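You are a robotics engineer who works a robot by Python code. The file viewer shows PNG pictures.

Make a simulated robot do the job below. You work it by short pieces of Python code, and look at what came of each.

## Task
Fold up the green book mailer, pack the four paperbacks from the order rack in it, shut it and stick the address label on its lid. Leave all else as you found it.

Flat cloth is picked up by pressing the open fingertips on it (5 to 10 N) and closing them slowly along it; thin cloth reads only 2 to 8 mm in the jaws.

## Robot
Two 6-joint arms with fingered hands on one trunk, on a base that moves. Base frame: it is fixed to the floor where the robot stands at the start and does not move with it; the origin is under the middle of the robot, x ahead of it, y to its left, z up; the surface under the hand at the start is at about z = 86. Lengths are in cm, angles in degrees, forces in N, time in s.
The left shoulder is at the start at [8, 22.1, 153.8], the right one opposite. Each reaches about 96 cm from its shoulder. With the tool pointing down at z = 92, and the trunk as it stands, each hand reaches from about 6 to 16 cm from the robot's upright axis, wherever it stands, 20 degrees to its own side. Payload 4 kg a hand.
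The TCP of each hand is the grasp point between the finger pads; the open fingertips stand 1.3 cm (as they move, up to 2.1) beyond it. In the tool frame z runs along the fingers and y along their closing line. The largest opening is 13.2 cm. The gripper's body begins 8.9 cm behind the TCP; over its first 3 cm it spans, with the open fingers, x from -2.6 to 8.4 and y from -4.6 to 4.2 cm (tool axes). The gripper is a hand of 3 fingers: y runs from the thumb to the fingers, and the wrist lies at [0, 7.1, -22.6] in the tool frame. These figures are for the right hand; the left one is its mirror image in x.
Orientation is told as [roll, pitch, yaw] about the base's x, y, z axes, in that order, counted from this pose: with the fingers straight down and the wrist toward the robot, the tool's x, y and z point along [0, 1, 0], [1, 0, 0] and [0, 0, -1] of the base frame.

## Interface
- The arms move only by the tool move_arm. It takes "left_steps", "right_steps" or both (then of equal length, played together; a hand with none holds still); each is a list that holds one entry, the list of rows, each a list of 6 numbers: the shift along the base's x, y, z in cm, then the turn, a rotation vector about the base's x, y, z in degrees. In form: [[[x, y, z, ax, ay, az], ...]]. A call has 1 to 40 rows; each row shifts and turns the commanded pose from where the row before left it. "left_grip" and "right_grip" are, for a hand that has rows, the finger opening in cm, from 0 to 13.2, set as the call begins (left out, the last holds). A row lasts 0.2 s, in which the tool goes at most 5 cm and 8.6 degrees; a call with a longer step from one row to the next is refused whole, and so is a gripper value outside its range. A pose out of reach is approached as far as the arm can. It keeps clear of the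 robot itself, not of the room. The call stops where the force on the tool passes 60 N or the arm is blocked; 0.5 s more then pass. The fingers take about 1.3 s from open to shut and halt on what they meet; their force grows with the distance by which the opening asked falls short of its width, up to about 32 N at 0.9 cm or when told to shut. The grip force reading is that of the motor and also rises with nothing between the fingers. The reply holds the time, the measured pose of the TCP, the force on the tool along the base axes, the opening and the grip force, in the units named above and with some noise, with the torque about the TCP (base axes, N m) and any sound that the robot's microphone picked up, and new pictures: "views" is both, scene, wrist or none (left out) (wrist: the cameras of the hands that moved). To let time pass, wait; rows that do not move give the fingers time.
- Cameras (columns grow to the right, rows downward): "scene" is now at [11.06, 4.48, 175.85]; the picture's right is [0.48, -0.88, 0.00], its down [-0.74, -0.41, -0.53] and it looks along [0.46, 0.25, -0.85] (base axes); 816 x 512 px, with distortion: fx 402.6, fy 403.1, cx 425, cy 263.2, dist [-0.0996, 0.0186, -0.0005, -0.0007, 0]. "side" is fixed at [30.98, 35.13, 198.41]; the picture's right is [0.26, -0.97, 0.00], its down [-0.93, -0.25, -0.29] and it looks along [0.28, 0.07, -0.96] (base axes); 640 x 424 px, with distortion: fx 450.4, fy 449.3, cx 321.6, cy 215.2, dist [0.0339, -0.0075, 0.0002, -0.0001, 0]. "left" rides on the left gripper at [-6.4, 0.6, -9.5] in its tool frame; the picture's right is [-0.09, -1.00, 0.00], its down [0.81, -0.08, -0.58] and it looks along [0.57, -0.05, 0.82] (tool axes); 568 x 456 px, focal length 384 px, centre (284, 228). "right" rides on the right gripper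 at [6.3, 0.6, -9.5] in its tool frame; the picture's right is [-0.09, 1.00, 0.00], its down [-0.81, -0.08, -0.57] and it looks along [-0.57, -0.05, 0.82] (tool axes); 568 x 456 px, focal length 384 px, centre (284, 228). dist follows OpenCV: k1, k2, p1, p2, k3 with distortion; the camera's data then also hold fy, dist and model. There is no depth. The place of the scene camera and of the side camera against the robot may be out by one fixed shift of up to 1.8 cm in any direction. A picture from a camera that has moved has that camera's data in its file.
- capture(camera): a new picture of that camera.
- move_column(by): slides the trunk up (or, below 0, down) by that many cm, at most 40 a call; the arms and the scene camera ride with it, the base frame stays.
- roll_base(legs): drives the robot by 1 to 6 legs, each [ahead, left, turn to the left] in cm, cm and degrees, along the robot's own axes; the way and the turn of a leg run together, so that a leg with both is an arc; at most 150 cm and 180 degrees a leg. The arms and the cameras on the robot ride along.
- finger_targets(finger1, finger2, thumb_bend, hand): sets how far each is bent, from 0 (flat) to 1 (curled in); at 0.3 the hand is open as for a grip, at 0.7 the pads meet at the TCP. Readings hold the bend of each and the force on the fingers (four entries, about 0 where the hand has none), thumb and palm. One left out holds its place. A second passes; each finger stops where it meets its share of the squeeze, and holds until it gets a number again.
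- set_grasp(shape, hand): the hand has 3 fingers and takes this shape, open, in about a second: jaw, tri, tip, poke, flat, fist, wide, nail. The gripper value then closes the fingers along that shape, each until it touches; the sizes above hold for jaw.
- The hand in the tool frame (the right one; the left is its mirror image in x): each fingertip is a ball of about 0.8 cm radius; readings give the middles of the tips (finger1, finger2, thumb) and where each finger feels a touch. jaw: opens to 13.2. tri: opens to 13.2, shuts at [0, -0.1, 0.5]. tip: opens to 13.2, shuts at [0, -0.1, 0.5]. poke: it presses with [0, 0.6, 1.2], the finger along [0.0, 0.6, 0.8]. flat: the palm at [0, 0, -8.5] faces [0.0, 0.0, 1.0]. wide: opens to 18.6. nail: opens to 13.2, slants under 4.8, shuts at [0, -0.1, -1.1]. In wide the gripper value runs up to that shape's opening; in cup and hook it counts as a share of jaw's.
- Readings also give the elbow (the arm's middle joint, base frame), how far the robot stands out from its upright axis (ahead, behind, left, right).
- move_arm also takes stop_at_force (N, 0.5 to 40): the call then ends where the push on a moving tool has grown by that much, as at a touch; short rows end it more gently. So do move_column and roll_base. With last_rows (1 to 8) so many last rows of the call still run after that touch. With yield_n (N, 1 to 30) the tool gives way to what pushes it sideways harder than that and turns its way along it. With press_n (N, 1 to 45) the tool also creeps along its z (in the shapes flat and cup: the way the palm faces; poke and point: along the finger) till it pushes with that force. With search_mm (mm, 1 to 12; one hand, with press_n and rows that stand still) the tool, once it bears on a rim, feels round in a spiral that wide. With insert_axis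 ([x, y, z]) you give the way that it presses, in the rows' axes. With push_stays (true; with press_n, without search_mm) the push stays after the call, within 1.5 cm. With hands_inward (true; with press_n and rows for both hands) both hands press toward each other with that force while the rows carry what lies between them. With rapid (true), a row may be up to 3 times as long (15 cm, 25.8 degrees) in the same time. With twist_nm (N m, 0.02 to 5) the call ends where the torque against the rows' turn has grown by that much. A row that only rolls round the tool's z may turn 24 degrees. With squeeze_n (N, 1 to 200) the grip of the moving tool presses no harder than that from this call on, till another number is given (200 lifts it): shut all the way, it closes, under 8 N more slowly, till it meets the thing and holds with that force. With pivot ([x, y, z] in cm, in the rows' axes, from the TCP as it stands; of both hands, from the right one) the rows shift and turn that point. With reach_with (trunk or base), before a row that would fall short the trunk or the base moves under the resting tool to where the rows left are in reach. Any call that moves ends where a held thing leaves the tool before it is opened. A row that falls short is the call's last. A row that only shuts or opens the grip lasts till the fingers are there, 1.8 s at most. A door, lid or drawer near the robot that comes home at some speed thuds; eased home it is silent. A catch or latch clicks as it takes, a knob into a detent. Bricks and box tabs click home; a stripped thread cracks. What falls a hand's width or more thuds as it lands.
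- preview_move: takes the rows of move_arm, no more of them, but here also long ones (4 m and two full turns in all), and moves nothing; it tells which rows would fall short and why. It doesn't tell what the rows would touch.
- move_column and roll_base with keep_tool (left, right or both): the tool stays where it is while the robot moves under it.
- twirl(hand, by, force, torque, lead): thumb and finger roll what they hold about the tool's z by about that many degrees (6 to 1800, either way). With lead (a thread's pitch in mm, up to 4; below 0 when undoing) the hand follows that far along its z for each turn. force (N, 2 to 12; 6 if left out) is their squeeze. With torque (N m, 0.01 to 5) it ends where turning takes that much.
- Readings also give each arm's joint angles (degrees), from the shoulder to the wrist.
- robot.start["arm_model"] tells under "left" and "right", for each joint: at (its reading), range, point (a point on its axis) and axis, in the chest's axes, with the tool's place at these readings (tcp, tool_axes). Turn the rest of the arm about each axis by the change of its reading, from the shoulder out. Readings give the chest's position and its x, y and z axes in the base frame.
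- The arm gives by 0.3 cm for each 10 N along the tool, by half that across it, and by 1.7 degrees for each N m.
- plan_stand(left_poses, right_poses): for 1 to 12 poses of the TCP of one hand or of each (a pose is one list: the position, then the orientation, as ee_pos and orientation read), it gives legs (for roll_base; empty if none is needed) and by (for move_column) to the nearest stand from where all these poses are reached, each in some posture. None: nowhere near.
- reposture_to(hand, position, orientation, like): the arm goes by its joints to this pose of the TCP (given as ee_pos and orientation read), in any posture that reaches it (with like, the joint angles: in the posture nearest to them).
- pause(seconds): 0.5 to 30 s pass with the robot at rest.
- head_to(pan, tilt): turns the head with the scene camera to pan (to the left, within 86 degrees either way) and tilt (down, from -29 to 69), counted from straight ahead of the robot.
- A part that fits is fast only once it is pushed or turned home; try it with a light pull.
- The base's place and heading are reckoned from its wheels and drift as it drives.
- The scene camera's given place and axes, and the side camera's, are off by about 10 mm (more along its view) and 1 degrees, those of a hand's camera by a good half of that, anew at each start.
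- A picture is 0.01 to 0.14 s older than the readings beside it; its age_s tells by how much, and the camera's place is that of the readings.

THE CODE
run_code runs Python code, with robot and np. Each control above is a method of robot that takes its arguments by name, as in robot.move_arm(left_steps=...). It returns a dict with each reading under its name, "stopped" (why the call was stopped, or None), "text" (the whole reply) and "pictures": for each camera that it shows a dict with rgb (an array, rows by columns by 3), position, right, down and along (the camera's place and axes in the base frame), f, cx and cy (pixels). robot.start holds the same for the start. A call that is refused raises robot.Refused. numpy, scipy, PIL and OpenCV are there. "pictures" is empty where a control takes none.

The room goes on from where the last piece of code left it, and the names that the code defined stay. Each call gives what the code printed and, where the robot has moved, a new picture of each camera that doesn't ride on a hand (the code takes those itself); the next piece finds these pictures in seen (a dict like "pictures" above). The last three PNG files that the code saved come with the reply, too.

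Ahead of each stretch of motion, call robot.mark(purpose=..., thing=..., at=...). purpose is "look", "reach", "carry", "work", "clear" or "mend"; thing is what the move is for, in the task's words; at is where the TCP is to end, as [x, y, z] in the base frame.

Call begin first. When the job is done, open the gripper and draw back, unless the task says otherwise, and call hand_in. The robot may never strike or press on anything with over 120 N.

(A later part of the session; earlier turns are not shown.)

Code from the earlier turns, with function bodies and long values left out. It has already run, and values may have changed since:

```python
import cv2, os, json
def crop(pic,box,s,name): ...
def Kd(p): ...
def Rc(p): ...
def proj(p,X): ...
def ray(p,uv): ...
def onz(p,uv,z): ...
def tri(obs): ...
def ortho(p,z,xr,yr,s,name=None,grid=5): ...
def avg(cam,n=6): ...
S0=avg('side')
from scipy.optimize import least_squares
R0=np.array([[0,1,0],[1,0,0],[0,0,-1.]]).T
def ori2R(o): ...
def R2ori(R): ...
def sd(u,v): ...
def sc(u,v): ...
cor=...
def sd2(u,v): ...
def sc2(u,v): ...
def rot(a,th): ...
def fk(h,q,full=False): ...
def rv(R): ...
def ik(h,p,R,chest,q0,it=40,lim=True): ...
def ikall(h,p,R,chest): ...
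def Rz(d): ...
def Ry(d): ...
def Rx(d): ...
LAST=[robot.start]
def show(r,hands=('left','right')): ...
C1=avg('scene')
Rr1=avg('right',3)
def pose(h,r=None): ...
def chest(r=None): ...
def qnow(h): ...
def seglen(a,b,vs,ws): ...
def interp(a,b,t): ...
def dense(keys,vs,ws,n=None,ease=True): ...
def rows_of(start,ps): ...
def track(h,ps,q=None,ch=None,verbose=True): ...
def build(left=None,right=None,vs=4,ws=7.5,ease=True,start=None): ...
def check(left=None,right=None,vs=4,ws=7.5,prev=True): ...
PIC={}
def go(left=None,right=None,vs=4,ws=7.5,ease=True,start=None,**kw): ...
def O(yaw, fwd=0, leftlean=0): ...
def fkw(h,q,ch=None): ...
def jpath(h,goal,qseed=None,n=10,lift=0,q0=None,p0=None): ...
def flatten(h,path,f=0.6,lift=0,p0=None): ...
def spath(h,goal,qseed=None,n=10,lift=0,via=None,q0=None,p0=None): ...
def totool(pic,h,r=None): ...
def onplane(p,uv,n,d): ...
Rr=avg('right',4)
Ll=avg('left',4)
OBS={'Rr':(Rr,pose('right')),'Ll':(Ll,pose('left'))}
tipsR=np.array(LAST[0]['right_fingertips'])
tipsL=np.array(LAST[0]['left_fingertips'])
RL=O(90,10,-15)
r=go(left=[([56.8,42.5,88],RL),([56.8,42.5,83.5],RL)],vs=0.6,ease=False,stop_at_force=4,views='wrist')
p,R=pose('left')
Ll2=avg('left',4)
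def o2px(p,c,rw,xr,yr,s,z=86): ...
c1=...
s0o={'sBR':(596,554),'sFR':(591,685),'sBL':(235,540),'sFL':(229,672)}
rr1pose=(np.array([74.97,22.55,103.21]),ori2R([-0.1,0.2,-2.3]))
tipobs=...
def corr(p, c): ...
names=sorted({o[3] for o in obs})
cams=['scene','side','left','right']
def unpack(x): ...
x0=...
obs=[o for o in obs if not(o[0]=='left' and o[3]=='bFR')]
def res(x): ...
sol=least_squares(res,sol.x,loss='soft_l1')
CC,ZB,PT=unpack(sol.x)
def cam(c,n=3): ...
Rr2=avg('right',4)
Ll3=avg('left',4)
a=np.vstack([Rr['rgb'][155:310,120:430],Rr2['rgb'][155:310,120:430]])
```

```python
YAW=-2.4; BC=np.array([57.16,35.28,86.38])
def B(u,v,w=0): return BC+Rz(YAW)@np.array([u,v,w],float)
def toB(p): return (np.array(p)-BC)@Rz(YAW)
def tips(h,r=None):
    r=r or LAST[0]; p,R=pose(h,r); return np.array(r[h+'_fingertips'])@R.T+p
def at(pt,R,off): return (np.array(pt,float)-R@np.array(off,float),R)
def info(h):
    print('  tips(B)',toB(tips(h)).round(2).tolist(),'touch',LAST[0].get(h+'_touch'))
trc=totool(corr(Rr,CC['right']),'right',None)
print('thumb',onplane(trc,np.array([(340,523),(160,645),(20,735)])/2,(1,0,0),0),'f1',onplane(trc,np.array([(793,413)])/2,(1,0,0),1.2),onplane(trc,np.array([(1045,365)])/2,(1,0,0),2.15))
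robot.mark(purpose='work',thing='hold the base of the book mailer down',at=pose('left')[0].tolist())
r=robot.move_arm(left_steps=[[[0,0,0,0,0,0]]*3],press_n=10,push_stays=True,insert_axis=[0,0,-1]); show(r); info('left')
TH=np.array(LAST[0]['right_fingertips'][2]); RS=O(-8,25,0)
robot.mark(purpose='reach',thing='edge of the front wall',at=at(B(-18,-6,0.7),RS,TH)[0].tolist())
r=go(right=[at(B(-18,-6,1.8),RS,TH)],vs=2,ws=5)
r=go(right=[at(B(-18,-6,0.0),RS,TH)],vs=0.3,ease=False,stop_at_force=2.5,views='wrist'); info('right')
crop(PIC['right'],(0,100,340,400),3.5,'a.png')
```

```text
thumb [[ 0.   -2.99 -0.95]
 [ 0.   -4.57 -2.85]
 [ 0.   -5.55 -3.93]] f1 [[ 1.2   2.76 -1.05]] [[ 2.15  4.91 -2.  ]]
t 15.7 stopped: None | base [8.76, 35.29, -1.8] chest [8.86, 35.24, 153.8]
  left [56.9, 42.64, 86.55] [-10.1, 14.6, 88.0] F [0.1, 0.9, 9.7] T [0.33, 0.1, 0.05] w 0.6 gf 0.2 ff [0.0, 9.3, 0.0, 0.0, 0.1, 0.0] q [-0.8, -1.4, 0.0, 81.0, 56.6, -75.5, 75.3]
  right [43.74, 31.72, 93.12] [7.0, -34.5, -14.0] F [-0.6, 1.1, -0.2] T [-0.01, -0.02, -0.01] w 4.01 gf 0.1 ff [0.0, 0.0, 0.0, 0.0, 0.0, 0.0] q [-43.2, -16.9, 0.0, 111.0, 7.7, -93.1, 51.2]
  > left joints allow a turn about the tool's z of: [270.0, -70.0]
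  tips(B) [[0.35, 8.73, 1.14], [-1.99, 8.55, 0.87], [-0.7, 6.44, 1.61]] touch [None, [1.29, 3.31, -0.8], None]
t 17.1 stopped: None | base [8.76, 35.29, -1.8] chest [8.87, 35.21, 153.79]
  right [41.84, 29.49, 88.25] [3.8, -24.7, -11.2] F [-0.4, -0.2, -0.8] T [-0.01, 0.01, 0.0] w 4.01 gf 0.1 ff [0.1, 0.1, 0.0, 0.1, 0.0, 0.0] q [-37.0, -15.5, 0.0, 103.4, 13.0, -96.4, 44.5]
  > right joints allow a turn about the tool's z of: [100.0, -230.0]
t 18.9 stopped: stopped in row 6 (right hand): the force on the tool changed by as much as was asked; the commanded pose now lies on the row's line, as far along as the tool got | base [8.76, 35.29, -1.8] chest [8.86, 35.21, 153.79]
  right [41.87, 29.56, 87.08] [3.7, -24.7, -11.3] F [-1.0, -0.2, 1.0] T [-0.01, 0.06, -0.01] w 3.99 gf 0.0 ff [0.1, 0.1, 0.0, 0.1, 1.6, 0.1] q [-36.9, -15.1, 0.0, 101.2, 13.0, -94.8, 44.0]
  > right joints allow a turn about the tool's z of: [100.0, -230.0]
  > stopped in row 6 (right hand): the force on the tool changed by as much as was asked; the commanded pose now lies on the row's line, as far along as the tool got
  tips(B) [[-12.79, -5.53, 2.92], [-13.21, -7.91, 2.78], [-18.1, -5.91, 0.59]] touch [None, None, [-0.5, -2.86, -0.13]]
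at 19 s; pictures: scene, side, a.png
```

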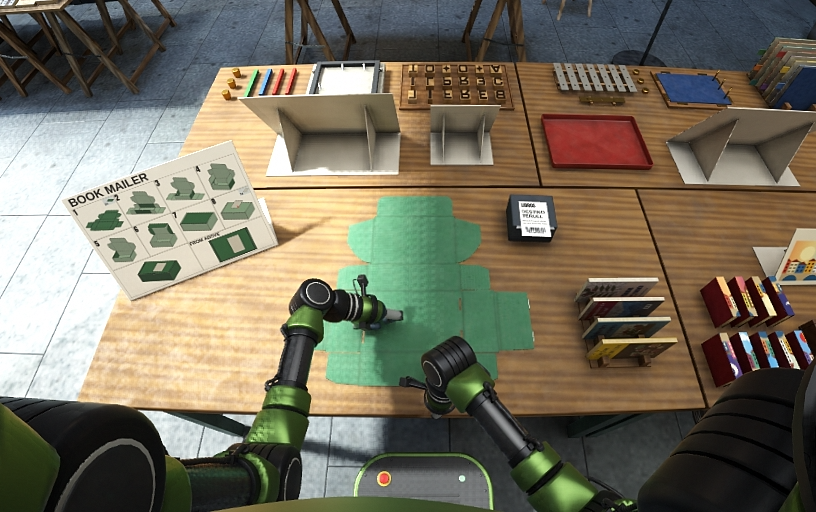

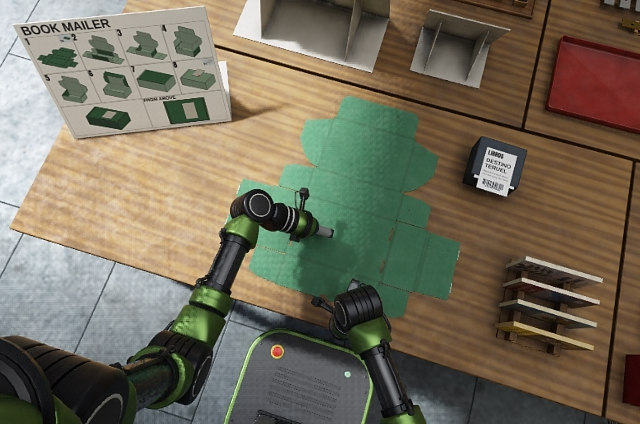

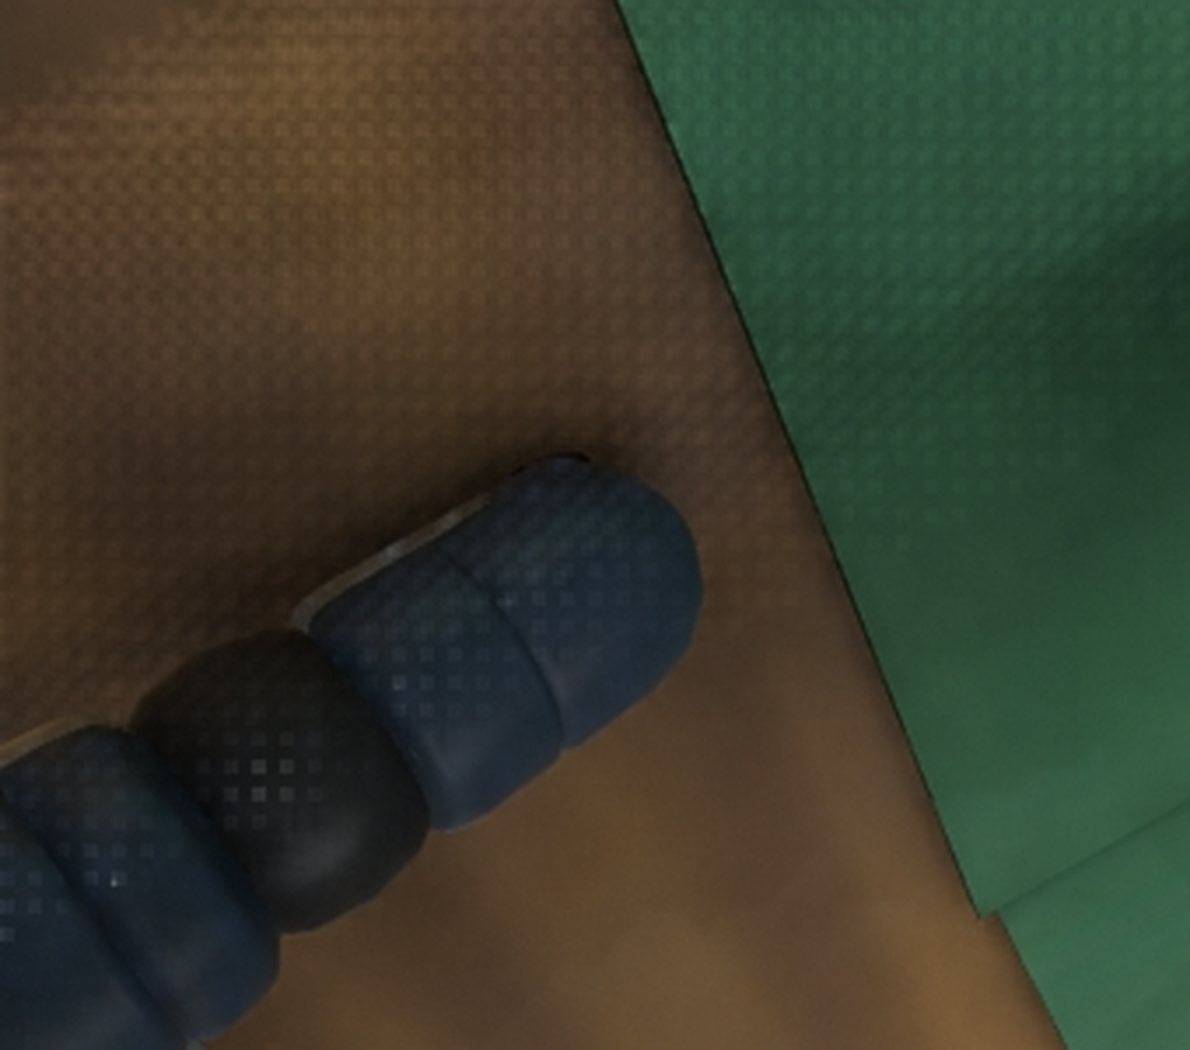

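```python
def dB(u,v,w): return (Rz(YAW)@np.array([u,v,w],float)).tolist()
robot.mark(purpose='work',thing='front wall of the book mailer',at=(pose('right')[0]+dB(1.8,0,0)).tolist())
r=robot.move_arm(right_steps=[[dB(0.2,0,0)+[0,0,0]]*9],press_n=2,insert_axis=[0,0,-1],views='wrist'); show(r); info('right')
crop(r['pictures']['right'],(0,0,568,456),2.2,'a.png')
```

```text
t 21.3 stopped: None | base [8.76, 35.29, -1.8] chest [8.81, 35.21, 153.79]
  left [57.0, 42.48, 86.53] [-10.0, 14.5, 88.0] F [0.3, -0.8, 9.0] T [0.3, 0.13, 0.04] w 0.62 gf 0.1 ff [0.0, 9.4, 0.0, 0.1, 0.0, 0.0] q [-0.9, -1.3, 0.0, 81.0, 56.6, -75.5, 75.4]
  right [43.39, 29.32, 87.11] [3.6, -24.5, -11.1] F [-4.8, -0.2, 3.0] T [-0.01, 0.13, 0.03] w 4.05 gf 0.0 ff [0.0, 0.0, 0.0, 0.1, 6.3, 0.0] q [-34.7, -13.1, 0.0, 99.7, 12.8, -95.9, 42.0]
  > right joints allow a turn about the tool's z of: [110.0, -220.0]
  tips(B) [[-11.25, -5.7, 2.94], [-11.67, -8.08, 2.8], [-16.69, -6.12, 0.52]] touch [None, None, [0.1, -2.9, -0.16]]
at 21 s; pictures: scene, side, a.png
```

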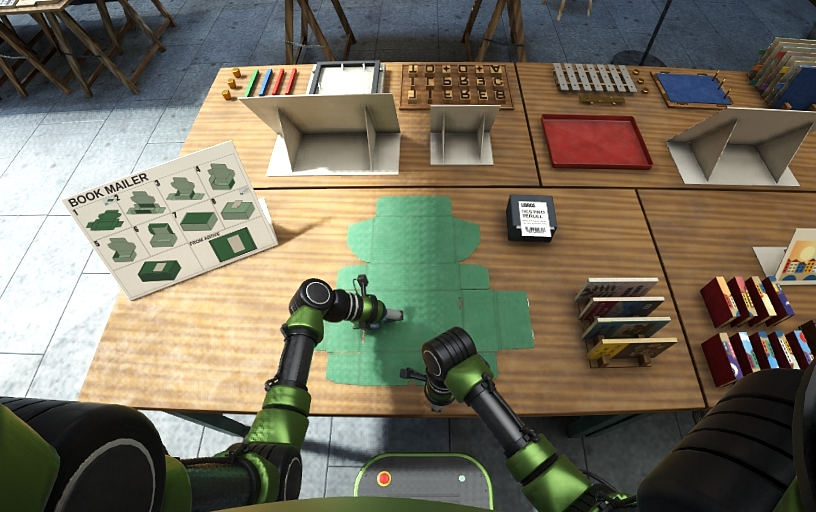

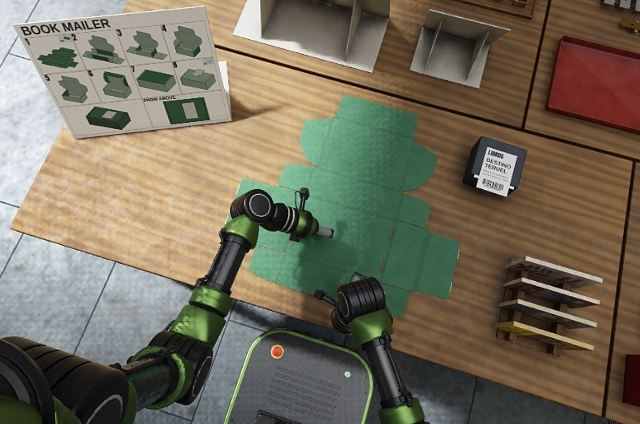

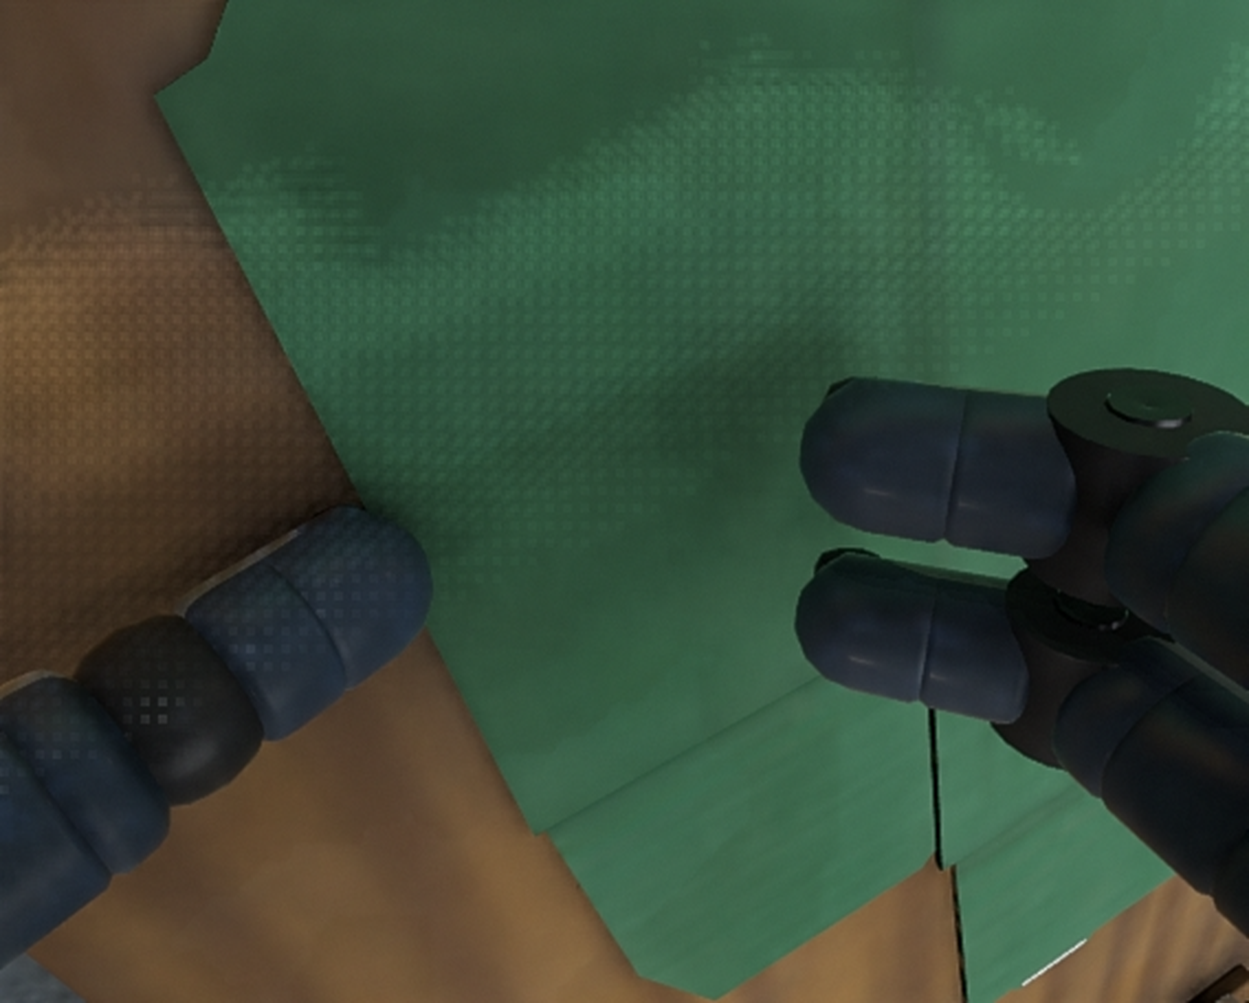

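```python
def arcrows(r0,a0,a1,n,sgn=1):
    A=np.radians(np.linspace(a0,a1,n+1)); P_=np.c_[-sgn*r0*np.cos(A),0*A,r0*np.sin(A)]
    return [dB(*d)+[0,0,0] for d in np.diff(P_,axis=0)]
rows=arcrows(8.1,0,12,6)
r=robot.move_arm(right_steps=[rows],views='wrist'); show(r); info('right')
crop(r['pictures']['right'],(0,0,568,456),2.2,'a.png')
```

```text
t 23.3 stopped: None | base [8.76, 35.29, -1.8] chest [8.9, 35.22, 153.79]
  left [57.04, 42.52, 86.52] [-9.9, 14.5, 88.0] F [0.1, 0.4, 10.2] T [0.29, 0.13, 0.02] w 0.63 gf 0.1 ff [0.0, 10.1, 0.0, 0.0, 0.0, 0.0] q [-0.9, -1.4, 0.0, 81.1, 56.5, -75.6, 75.5]
  right [43.88, 29.37, 88.74] [3.8, -24.8, -11.2] F [-0.4, 0.9, 0.0] T [-0.03, -0.01, -0.03] w 3.99 gf 0.0 ff [0.1, 0.0, 0.1, 0.0, 0.0, 0.1] q [-34.6, -13.3, 0.0, 102.5, 12.6, -98.3, 42.3]
  > right joints allow a turn about the tool's z of: [110.0, -220.0]
  tips(B) [[-10.78, -5.64, 4.58], [-11.19, -8.01, 4.44], [-16.13, -6.03, 2.25]] touch None
at 23 s; pictures: scene, side, a.png
```

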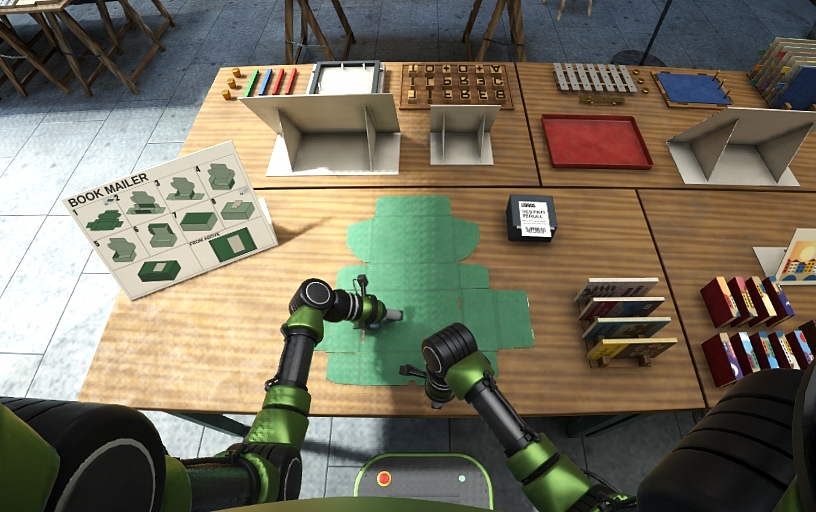

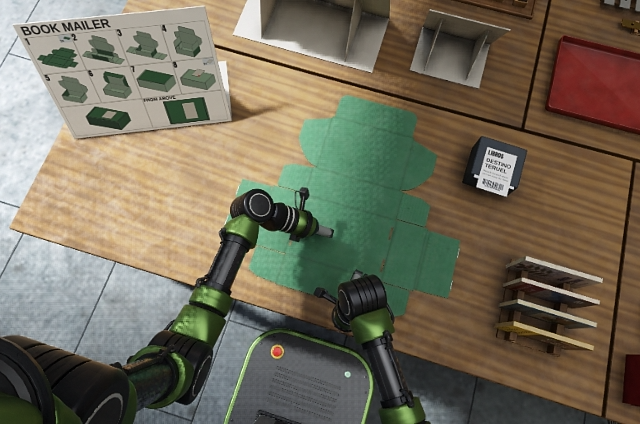

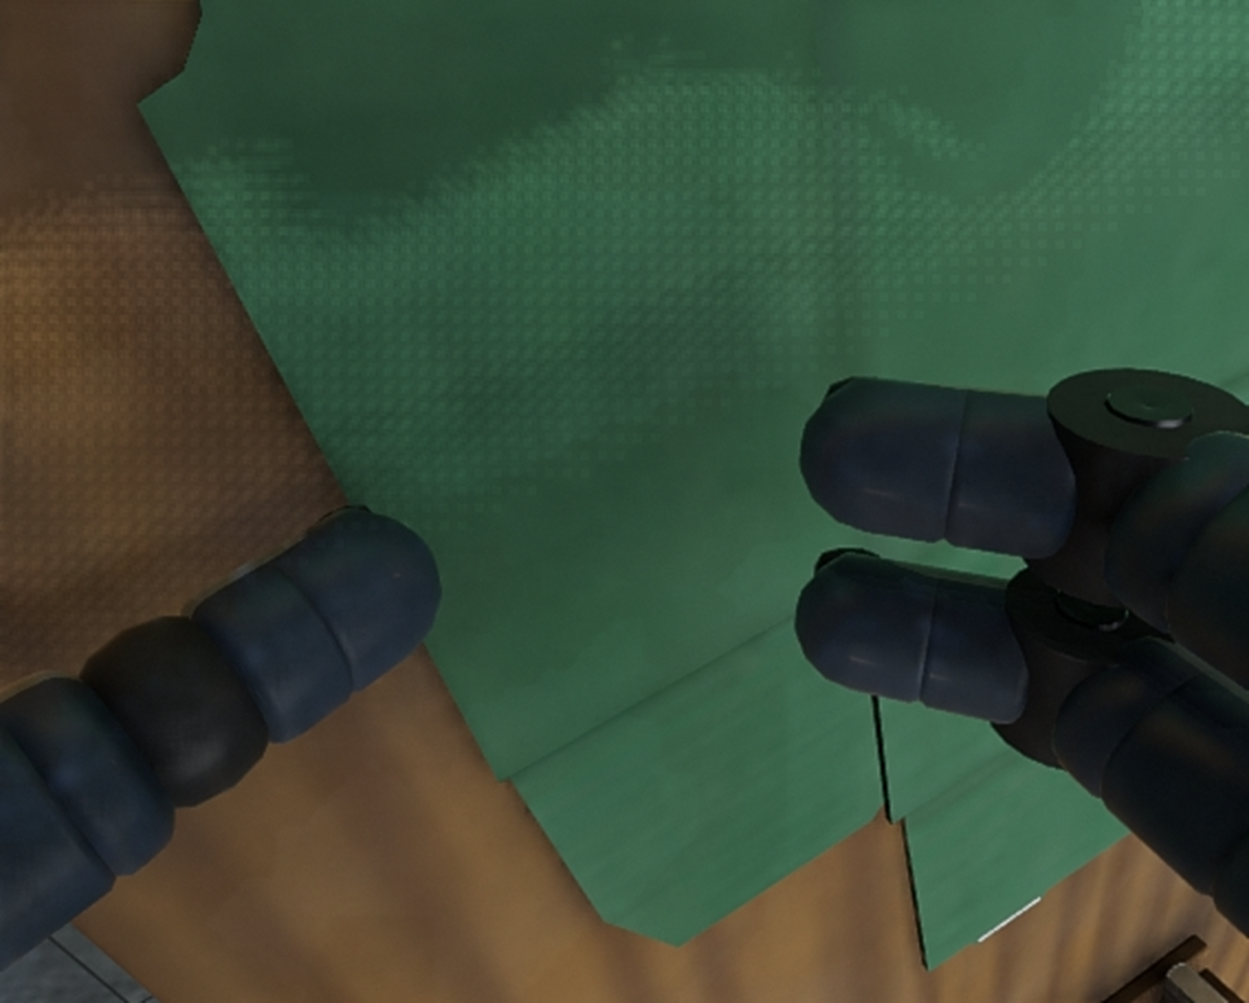

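```python
robot.mark(purpose='work',thing='slide the book mailer to the table edge',at=(pose('left')[0]+dB(-10.3,3.5,0)).tolist())
w=np.r_[0.4,0.7,np.ones(9),0.7,0.4]; w/=w.sum()
r=robot.move_arm(left_steps=[[dB(-10.3*k,3.5*k,0)+[0,0,0] for k in w]],press_n=8,push_stays=True,insert_axis=[0,0,-1]); show(r); info('left')
S=cam('side');C=cam('scene')
ortho(S,86.3,(28,95),(0,75),15,'a.png');ortho(C,86.3,(28,95),(0,75),15,'b.png')
Rr=cam('right'); crop(Rr,(0,0,568,456),2,'c.png')
```

```text
t 26.4 stopped: None | base [8.76, 35.29, -1.8] chest [8.94, 35.21, 153.78]
  left [46.87, 46.44, 86.57] [-10.1, 14.5, 87.9] F [4.2, -2.3, 8.2] T [0.23, 0.11, -0.09] w 0.62 gf 0.1 ff [0.1, 9.0, 0.0, 0.1, 0.0, 0.1] q [6.7, -16.5, 0.0, 95.2, 56.2, -81.3, 70.3]
  right [43.91, 29.36, 88.74] [3.8, -24.8, -11.2] F [0.3, -0.1, 0.5] T [-0.01, 0.0, -0.02] w 3.99 gf 0.2 ff [0.1, 0.0, 0.0, 0.0, 0.0, 0.0] q [-34.6, -13.3, 0.0, 102.5, 12.6, -98.3, 42.3]
  > left joints allow a turn about the tool's z of: [260.0, -70.0]
  tips(B) [[-9.83, 12.1, 1.16], [-12.1, 12.04, 0.8], [-10.88, 9.82, 1.63]] touch [None, [1.4, 3.4, -0.81], None]
at 26 s; pictures: scene, side, a.png, b.png, c.png
```

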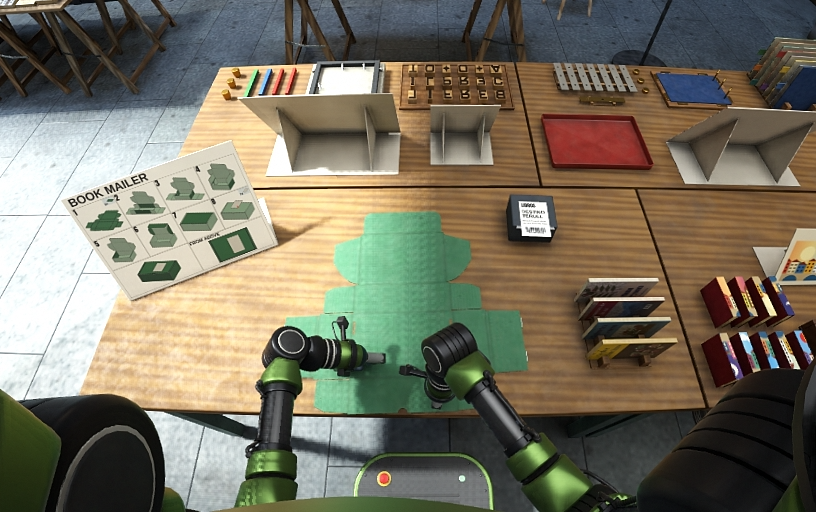

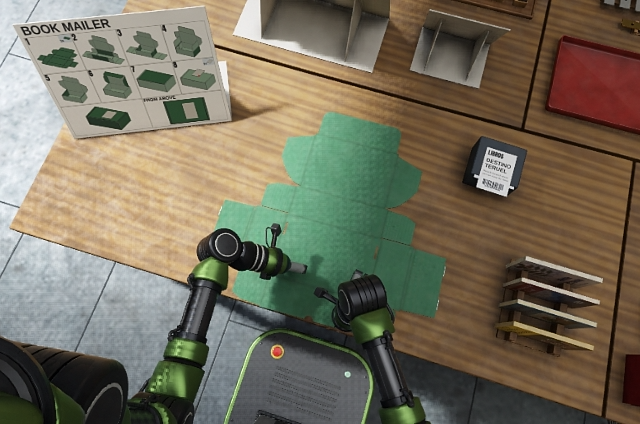

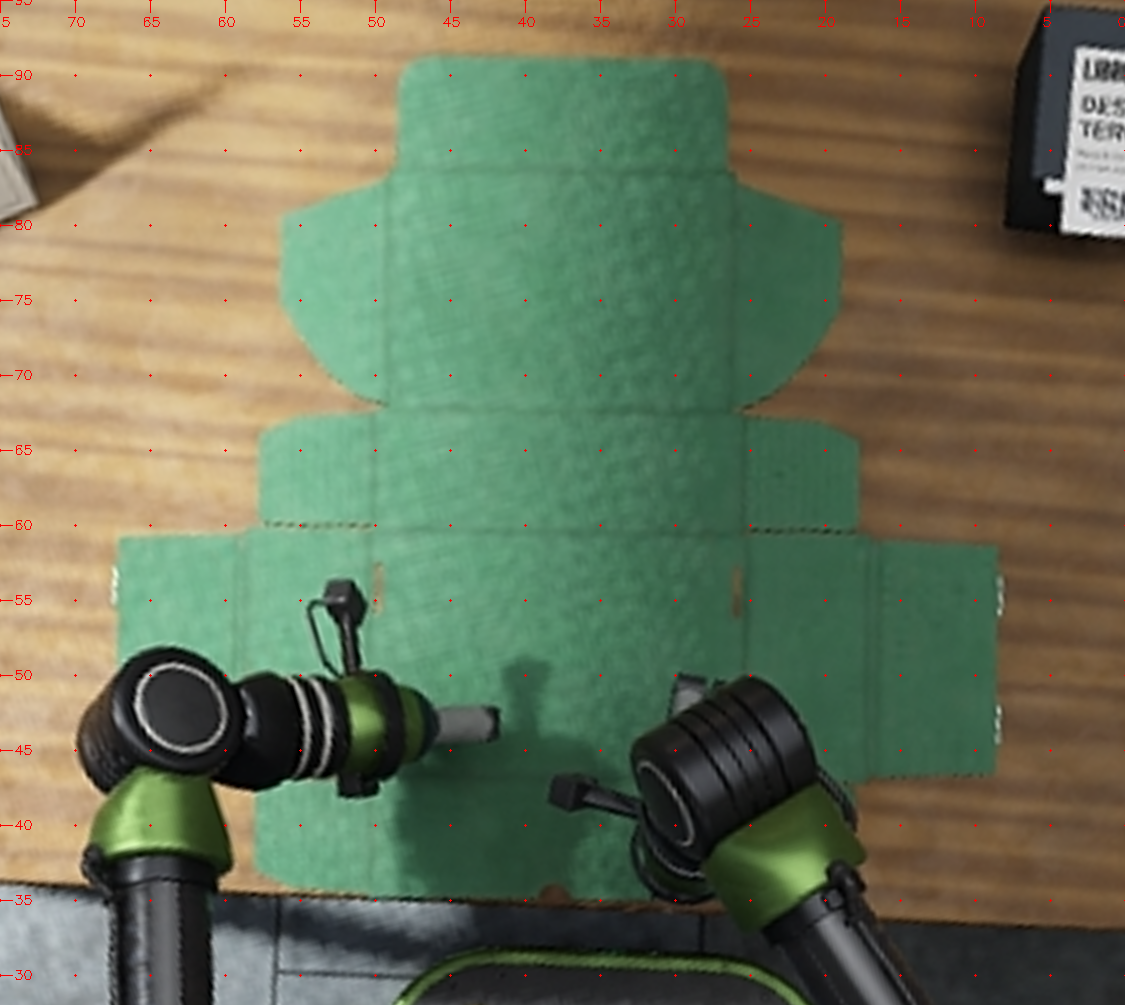

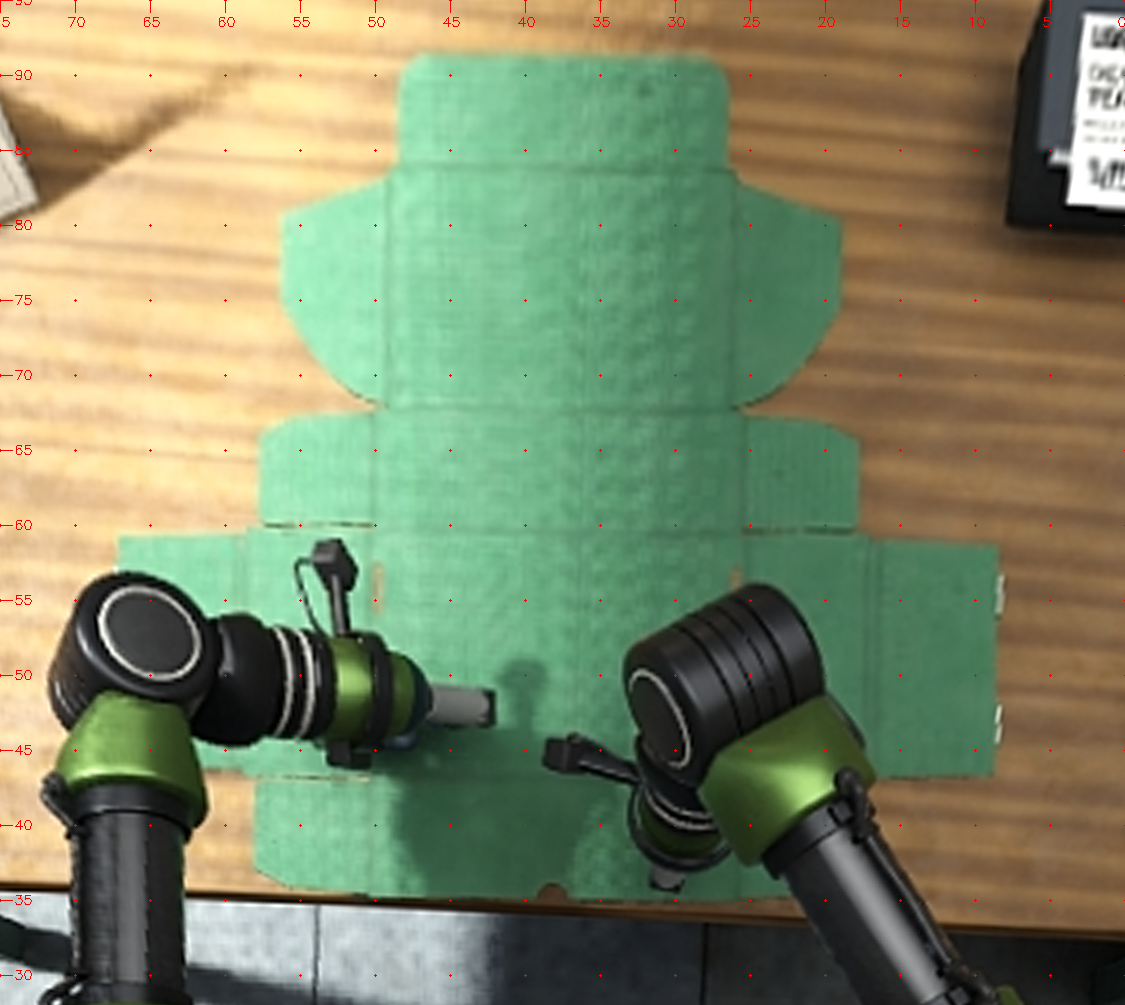

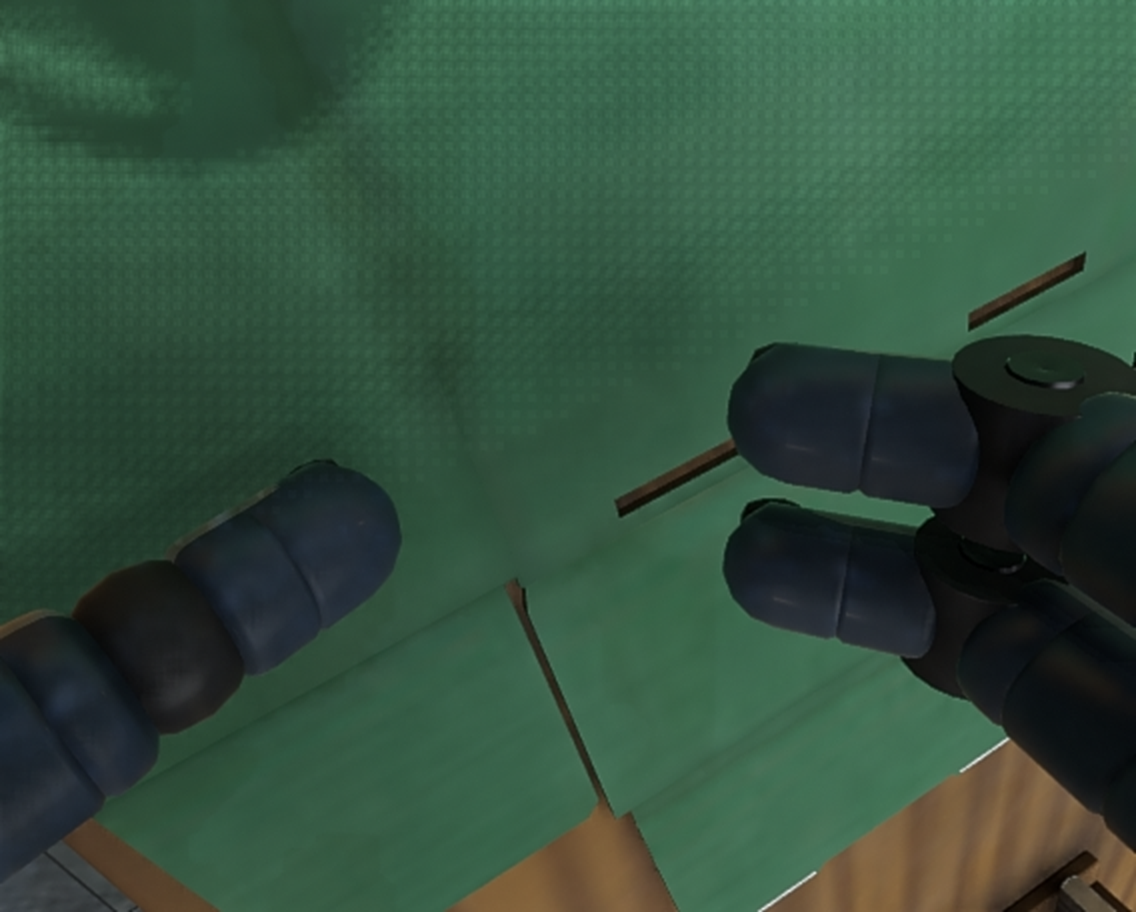

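```python
def O2(yaw,tilt=0,side=0): return Rz(YAW+yaw)@Ry(-tilt)@Rx(side)@R0
YAW=-1.0; BC=np.array([51.42,37.78,86.3])
RLh=O2(90,0)
Lk=[(pose('left')[0]+[0.5,-0.3,2.5],pose('left')[1]),(B(1,6,3.6),RLh)]
for yaw,tilt in ((-10,40),(-25,40),(-35,35)):
    RS=O2(yaw,tilt)
    Rk=[at([33,30,89],O2(yaw,tilt-5),TH),at([30.5,30,87],RS,TH),at([31.8,30,84.3],RS,TH)]
    print(yaw,tilt); check(Lk,Rk,vs=3,ws=6)
```

```text
-10 40
left n 6 maxerr 0.02 bad [] min [ -7. -16.  94.  40. -85.  72.] max [  7.  -4.  99.  56. -82.  97.] end [ -7.  -4.  94.  40. -85.  97.] step 6.0
right n 6 maxerr 0.01 bad [] min [-65. -25. 102.   0. -97.  45.] max [-38. -15. 110.  11. -78.  74.] end [-64. -24. 102.   0. -78.  72.] step 10.0
every row is in reach
left fingertips at the last pose, as now bent (base frame): [[53.4, 44.9, 90.7], [51.0, 44.9, 90.8], [52.2, 42.6, 90.9]]
right fingertips at the last pose, as now bent (base frame): [[36.3, 30.4, 87.9], [35.8, 28.0, 87.9], [31.7, 30.1, 84.3]]
-25 40
left n 7 maxerr 0.01 bad [] min [ -7. -16.  94.  40. -85.  72.] max [  7.  -4.  99.  56. -82.  97.] end [ -7.  -4.  94.  40. -85.  97.] step 5.0
right n 7 maxerr 0.00 bad [] min [-66. -23. 100.   0. -97.  47.] max [-37. -14. 109.  12. -79.  89.] end [-64. -21. 100.   0. -79.  88.] step 11.0
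every row is in reach
left fingertips at the last pose, as now bent (base frame): [[53.4, 44.9, 90.8], [51.0, 44.9, 90.8], [52.2, 42.6, 90.9]]
right fingertips at the last pose, as now bent (base frame): [[36.2, 29.2, 87.9], [35.1, 27.1, 87.9], [31.7, 30.1, 84.3]]
-35 35
left n 8 maxerr 0.01 bad [] min [ -7. -16.  94.  40. -85.  71.] max [  7.  -4.  99.  56. -82.  97.] end [ -7.  -4.  94.  40. -85.  97.] step 5.0
right n 8 maxerr 0.00 bad [] min [-61. -22. 100.   5. -97.  47.] max [-36. -14. 109.  13. -80.  94.] end [-59. -20. 100.   5. -80.  92.] step 9.0
every row is in reach
left fingertips at the last pose, as now bent (base frame): [[53.5, 44.9, 90.7], [51.1, 44.9, 90.8], [52.2, 42.6, 90.9]]
right fingertips at the last pose, as now bent (base frame): [[36.2, 28.3, 87.5], [34.8, 26.3, 87.5], [31.7, 30.1, 84.4]]
at 26 s; pictures: scene, side
```

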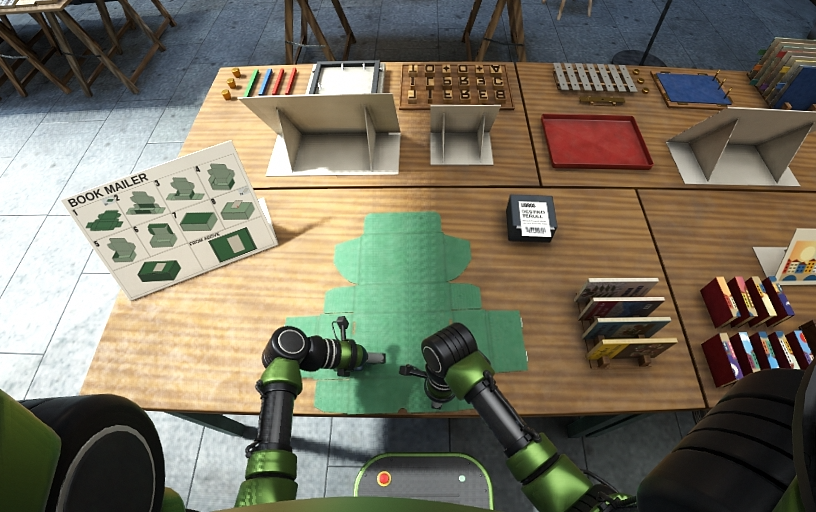

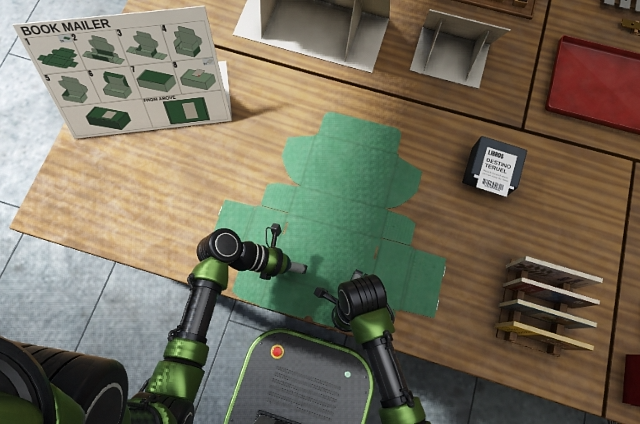

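```python
RS=O2(-20,40)
Rk=[at([33.5,30.5,89.3],O2(-18,35),TH),at([31,30.5,87.2],RS,TH),at([31.8,30.5,84.7],RS,TH)]
robot.mark(purpose='reach',thing='base and front wall of the book mailer',at=Rk[-1][0].tolist())
r=go(Lk,Rk,vs=2.5,ws=5,left_grip=6.0); print(r['left_fingertips']); info('left'); info('right')
zt=tips('left')[:,2].min()-0.8-86.3
r=go(left=[(pose('left')[0]-[0,0,zt+0.5],RLh)],vs=0.5,ease=False,stop_at_force=4,views='both'); info('left')
crop(cam('right'),(0,0,568,456),2,'a.png');crop(PIC['left'],(0,0,568,456),2,'b.png')
```

```text
t 29.1 stopped: None | base [8.76, 35.29, -1.8] chest [8.96, 35.24, 153.78]
  left [52.07, 43.94, 89.77] [0.2, 0.5, 89.3] F [-0.1, -0.5, -0.1] T [0.03, -0.01, 0.03] w 6.0 gf 0.0 ff [0.0, 0.0, 0.2, 0.0, 0.0, 0.0] q [-7.4, -4.2, 0.0, 94.1, 40.1, -84.3, 97.0]
  right [34.61, 29.44, 85.76] [-0.2, -40.0, -21.2] F [-0.2, 0.3, -0.2] T [0.03, -0.01, 0.01] w 3.99 gf 0.1 ff [0.0, 0.0, 0.1, 0.0, 0.0, 0.0] q [-65.1, -22.0, 0.0, 101.5, 0.0, -79.6, 84.2]
  > left joints allow a turn about the tool's z of: [50.0, -60.0]
  > right joints allow a turn about the tool's z of: [70.0, -60.0]
[[-1.3, 3.8, -0.33], [1.22, 3.7, -0.37], [0.08, -3.88, -0.45]]
  tips(B) [[1.82, 9.98, 3.76], [-0.7, 9.87, 3.81], [0.48, 2.29, 3.95]] touch None
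  tips(B) [[-14.84, -7.99, 2.09], [-15.78, -10.21, 2.07], [-19.46, -7.56, -1.46]] touch None
t 31.2 stopped: stopped in row 7 (left hand): the force on the tool changed by as much as was asked; the commanded pose now lies on the row's line, as far along as the tool got | base [8.76, 35.29, -1.8] chest [8.9, 35.28, 153.72]
  left [52.28, 43.82, 87.0] [0.4, 0.0, 88.9] F [0.1, -1.2, 0.5] T [0.01, 0.04, 0.03] w 5.97 gf 0.0 ff [0.5, 0.1, 0.0, 0.1, 0.0, 0.0] q [-7.7, -3.4, 0.0, 88.8, 40.0, -81.0, 94.0]
  > left joints allow a turn about the tool's z of: [60.0, -60.0]
  > stopped in row 7 (left hand): the force on the tool changed by as much as was asked; the commanded pose now lies on the row's line, as far along as the tool got
  tips(B) [[2.06, 9.85, 1.02], [-0.46, 9.76, 1.08], [0.67, 2.17, 1.15]] touch [[-1.66, 3.71, 0.63], None, None]
at 31 s; pictures: scene, side, a.png, b.png
```

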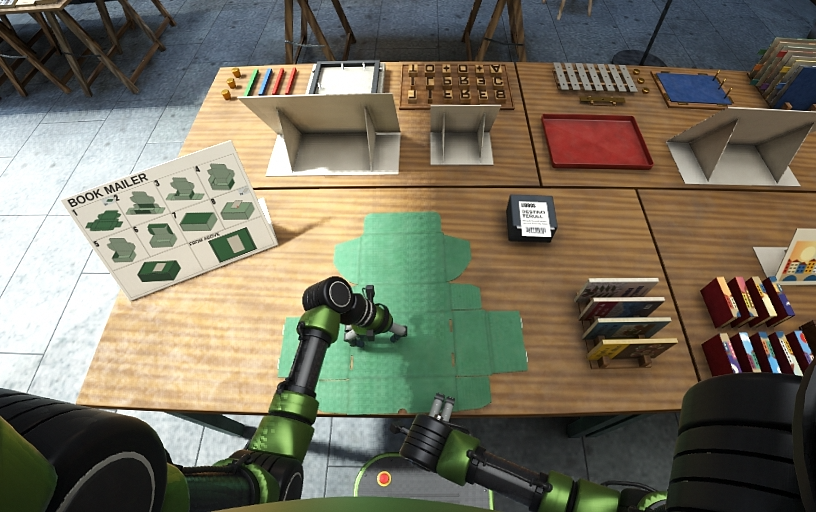

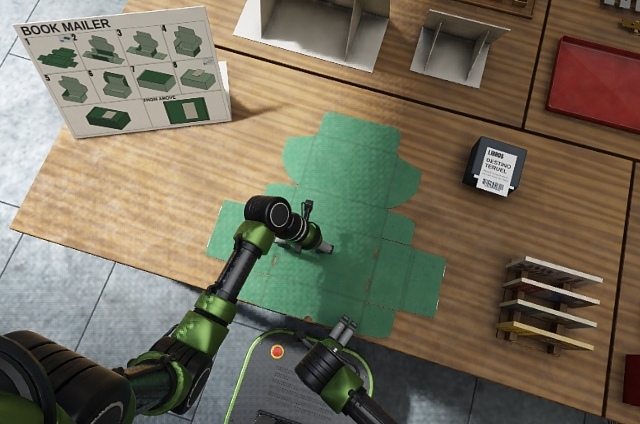

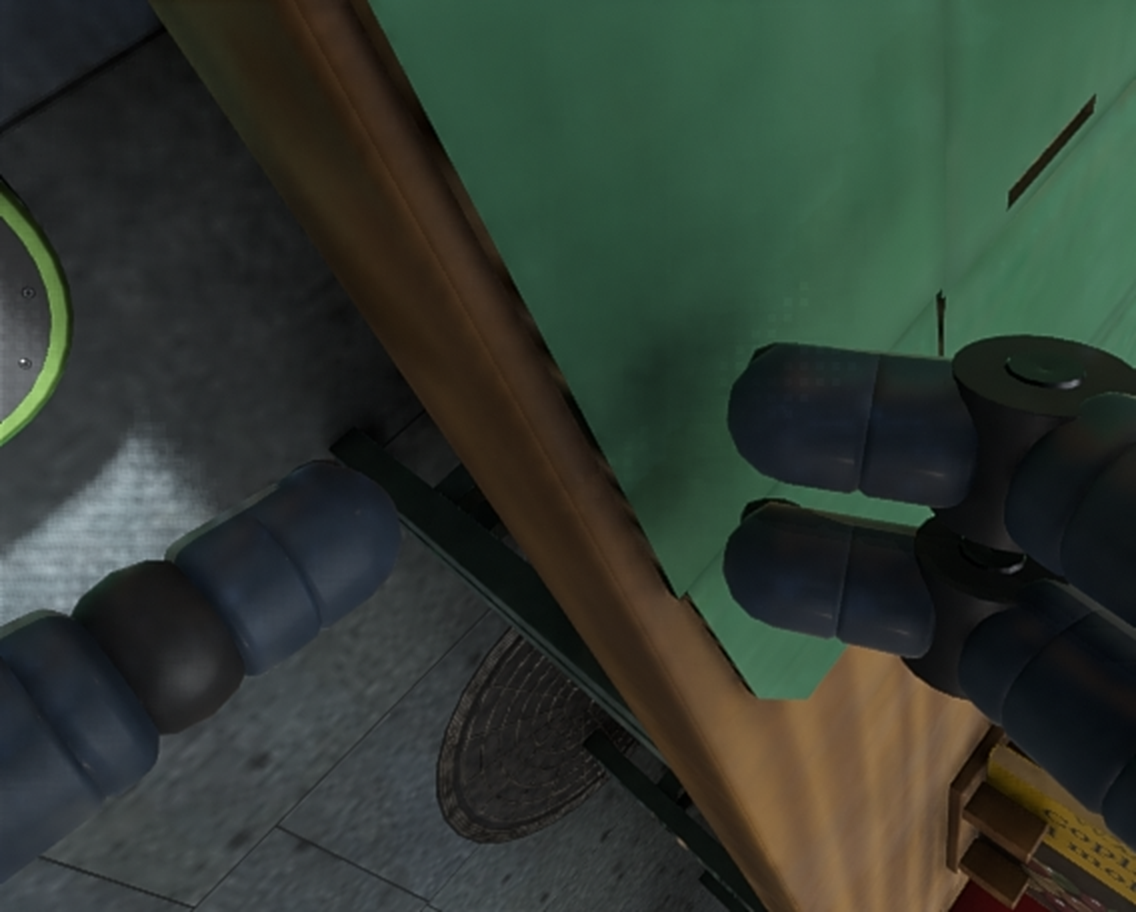

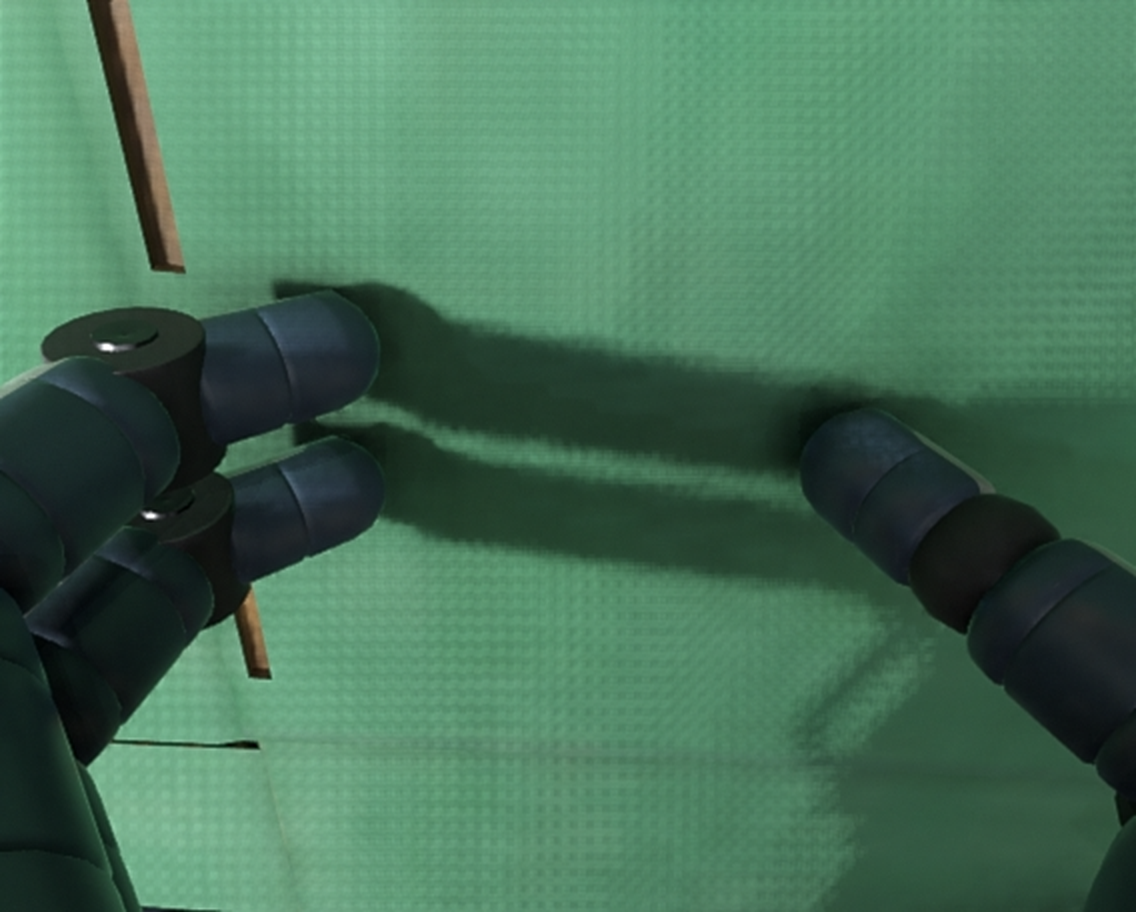

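```python
robot.mark(purpose='work',thing='slide the book mailer to the table edge',at=(pose('left')[0]+dB(-3.8,0,0)).tolist())
w=np.r_[0,0,0.5,np.ones(4),0.5]; w/=w.sum()
r=robot.move_arm(left_steps=[[dB(-3.8*k,0,0)+[0,0,0] for k in w]],press_n=8,push_stays=True,insert_axis=[0,0,-1]); show(r); info('left')
S=cam('side')
ortho(S,86.3,(28,95),(0,75),15,'a.png')
Rr=cam('right'); crop(Rr,(0,0,568,456),2,'c.png')
```

```text
t 33.2 stopped: None | base [8.76, 35.29, -1.8] chest [8.75, 35.28, 153.89]
  left [48.7, 44.0, 87.02] [-0.4, 0.1, 88.9] F [2.6, -0.1, 7.3] T [0.01, 0.0, -0.02] w 6.03 gf 0.0 ff [3.2, 1.6, 0.0, 0.0, 3.2, 0.0] q [-8.8, -9.1, 0.0, 94.3, 40.0, -79.6, 94.3]
  right [34.57, 29.44, 85.77] [-0.2, -40.0, -21.2] F [0.2, 0.3, 0.8] T [-0.01, 0.03, 0.02] w 3.99 gf 0.0 ff [0.1, 0.0, 0.0, 0.0, 0.0, 0.0] q [-65.1, -22.0, 0.0, 101.5, 0.0, -79.6, 84.2]
  > left joints allow a turn about the tool's z of: [60.0, -60.0]
  tips(B) [[-1.52, 9.97, 1.05], [-4.04, 9.87, 1.08], [-2.92, 2.29, 1.18]] touch [[-0.92, 3.58, 0.73], [1.41, 3.65, 0.65], [0.31, -4.14, 0.75]]
at 33 s; pictures: scene, side, a.png, c.png
```

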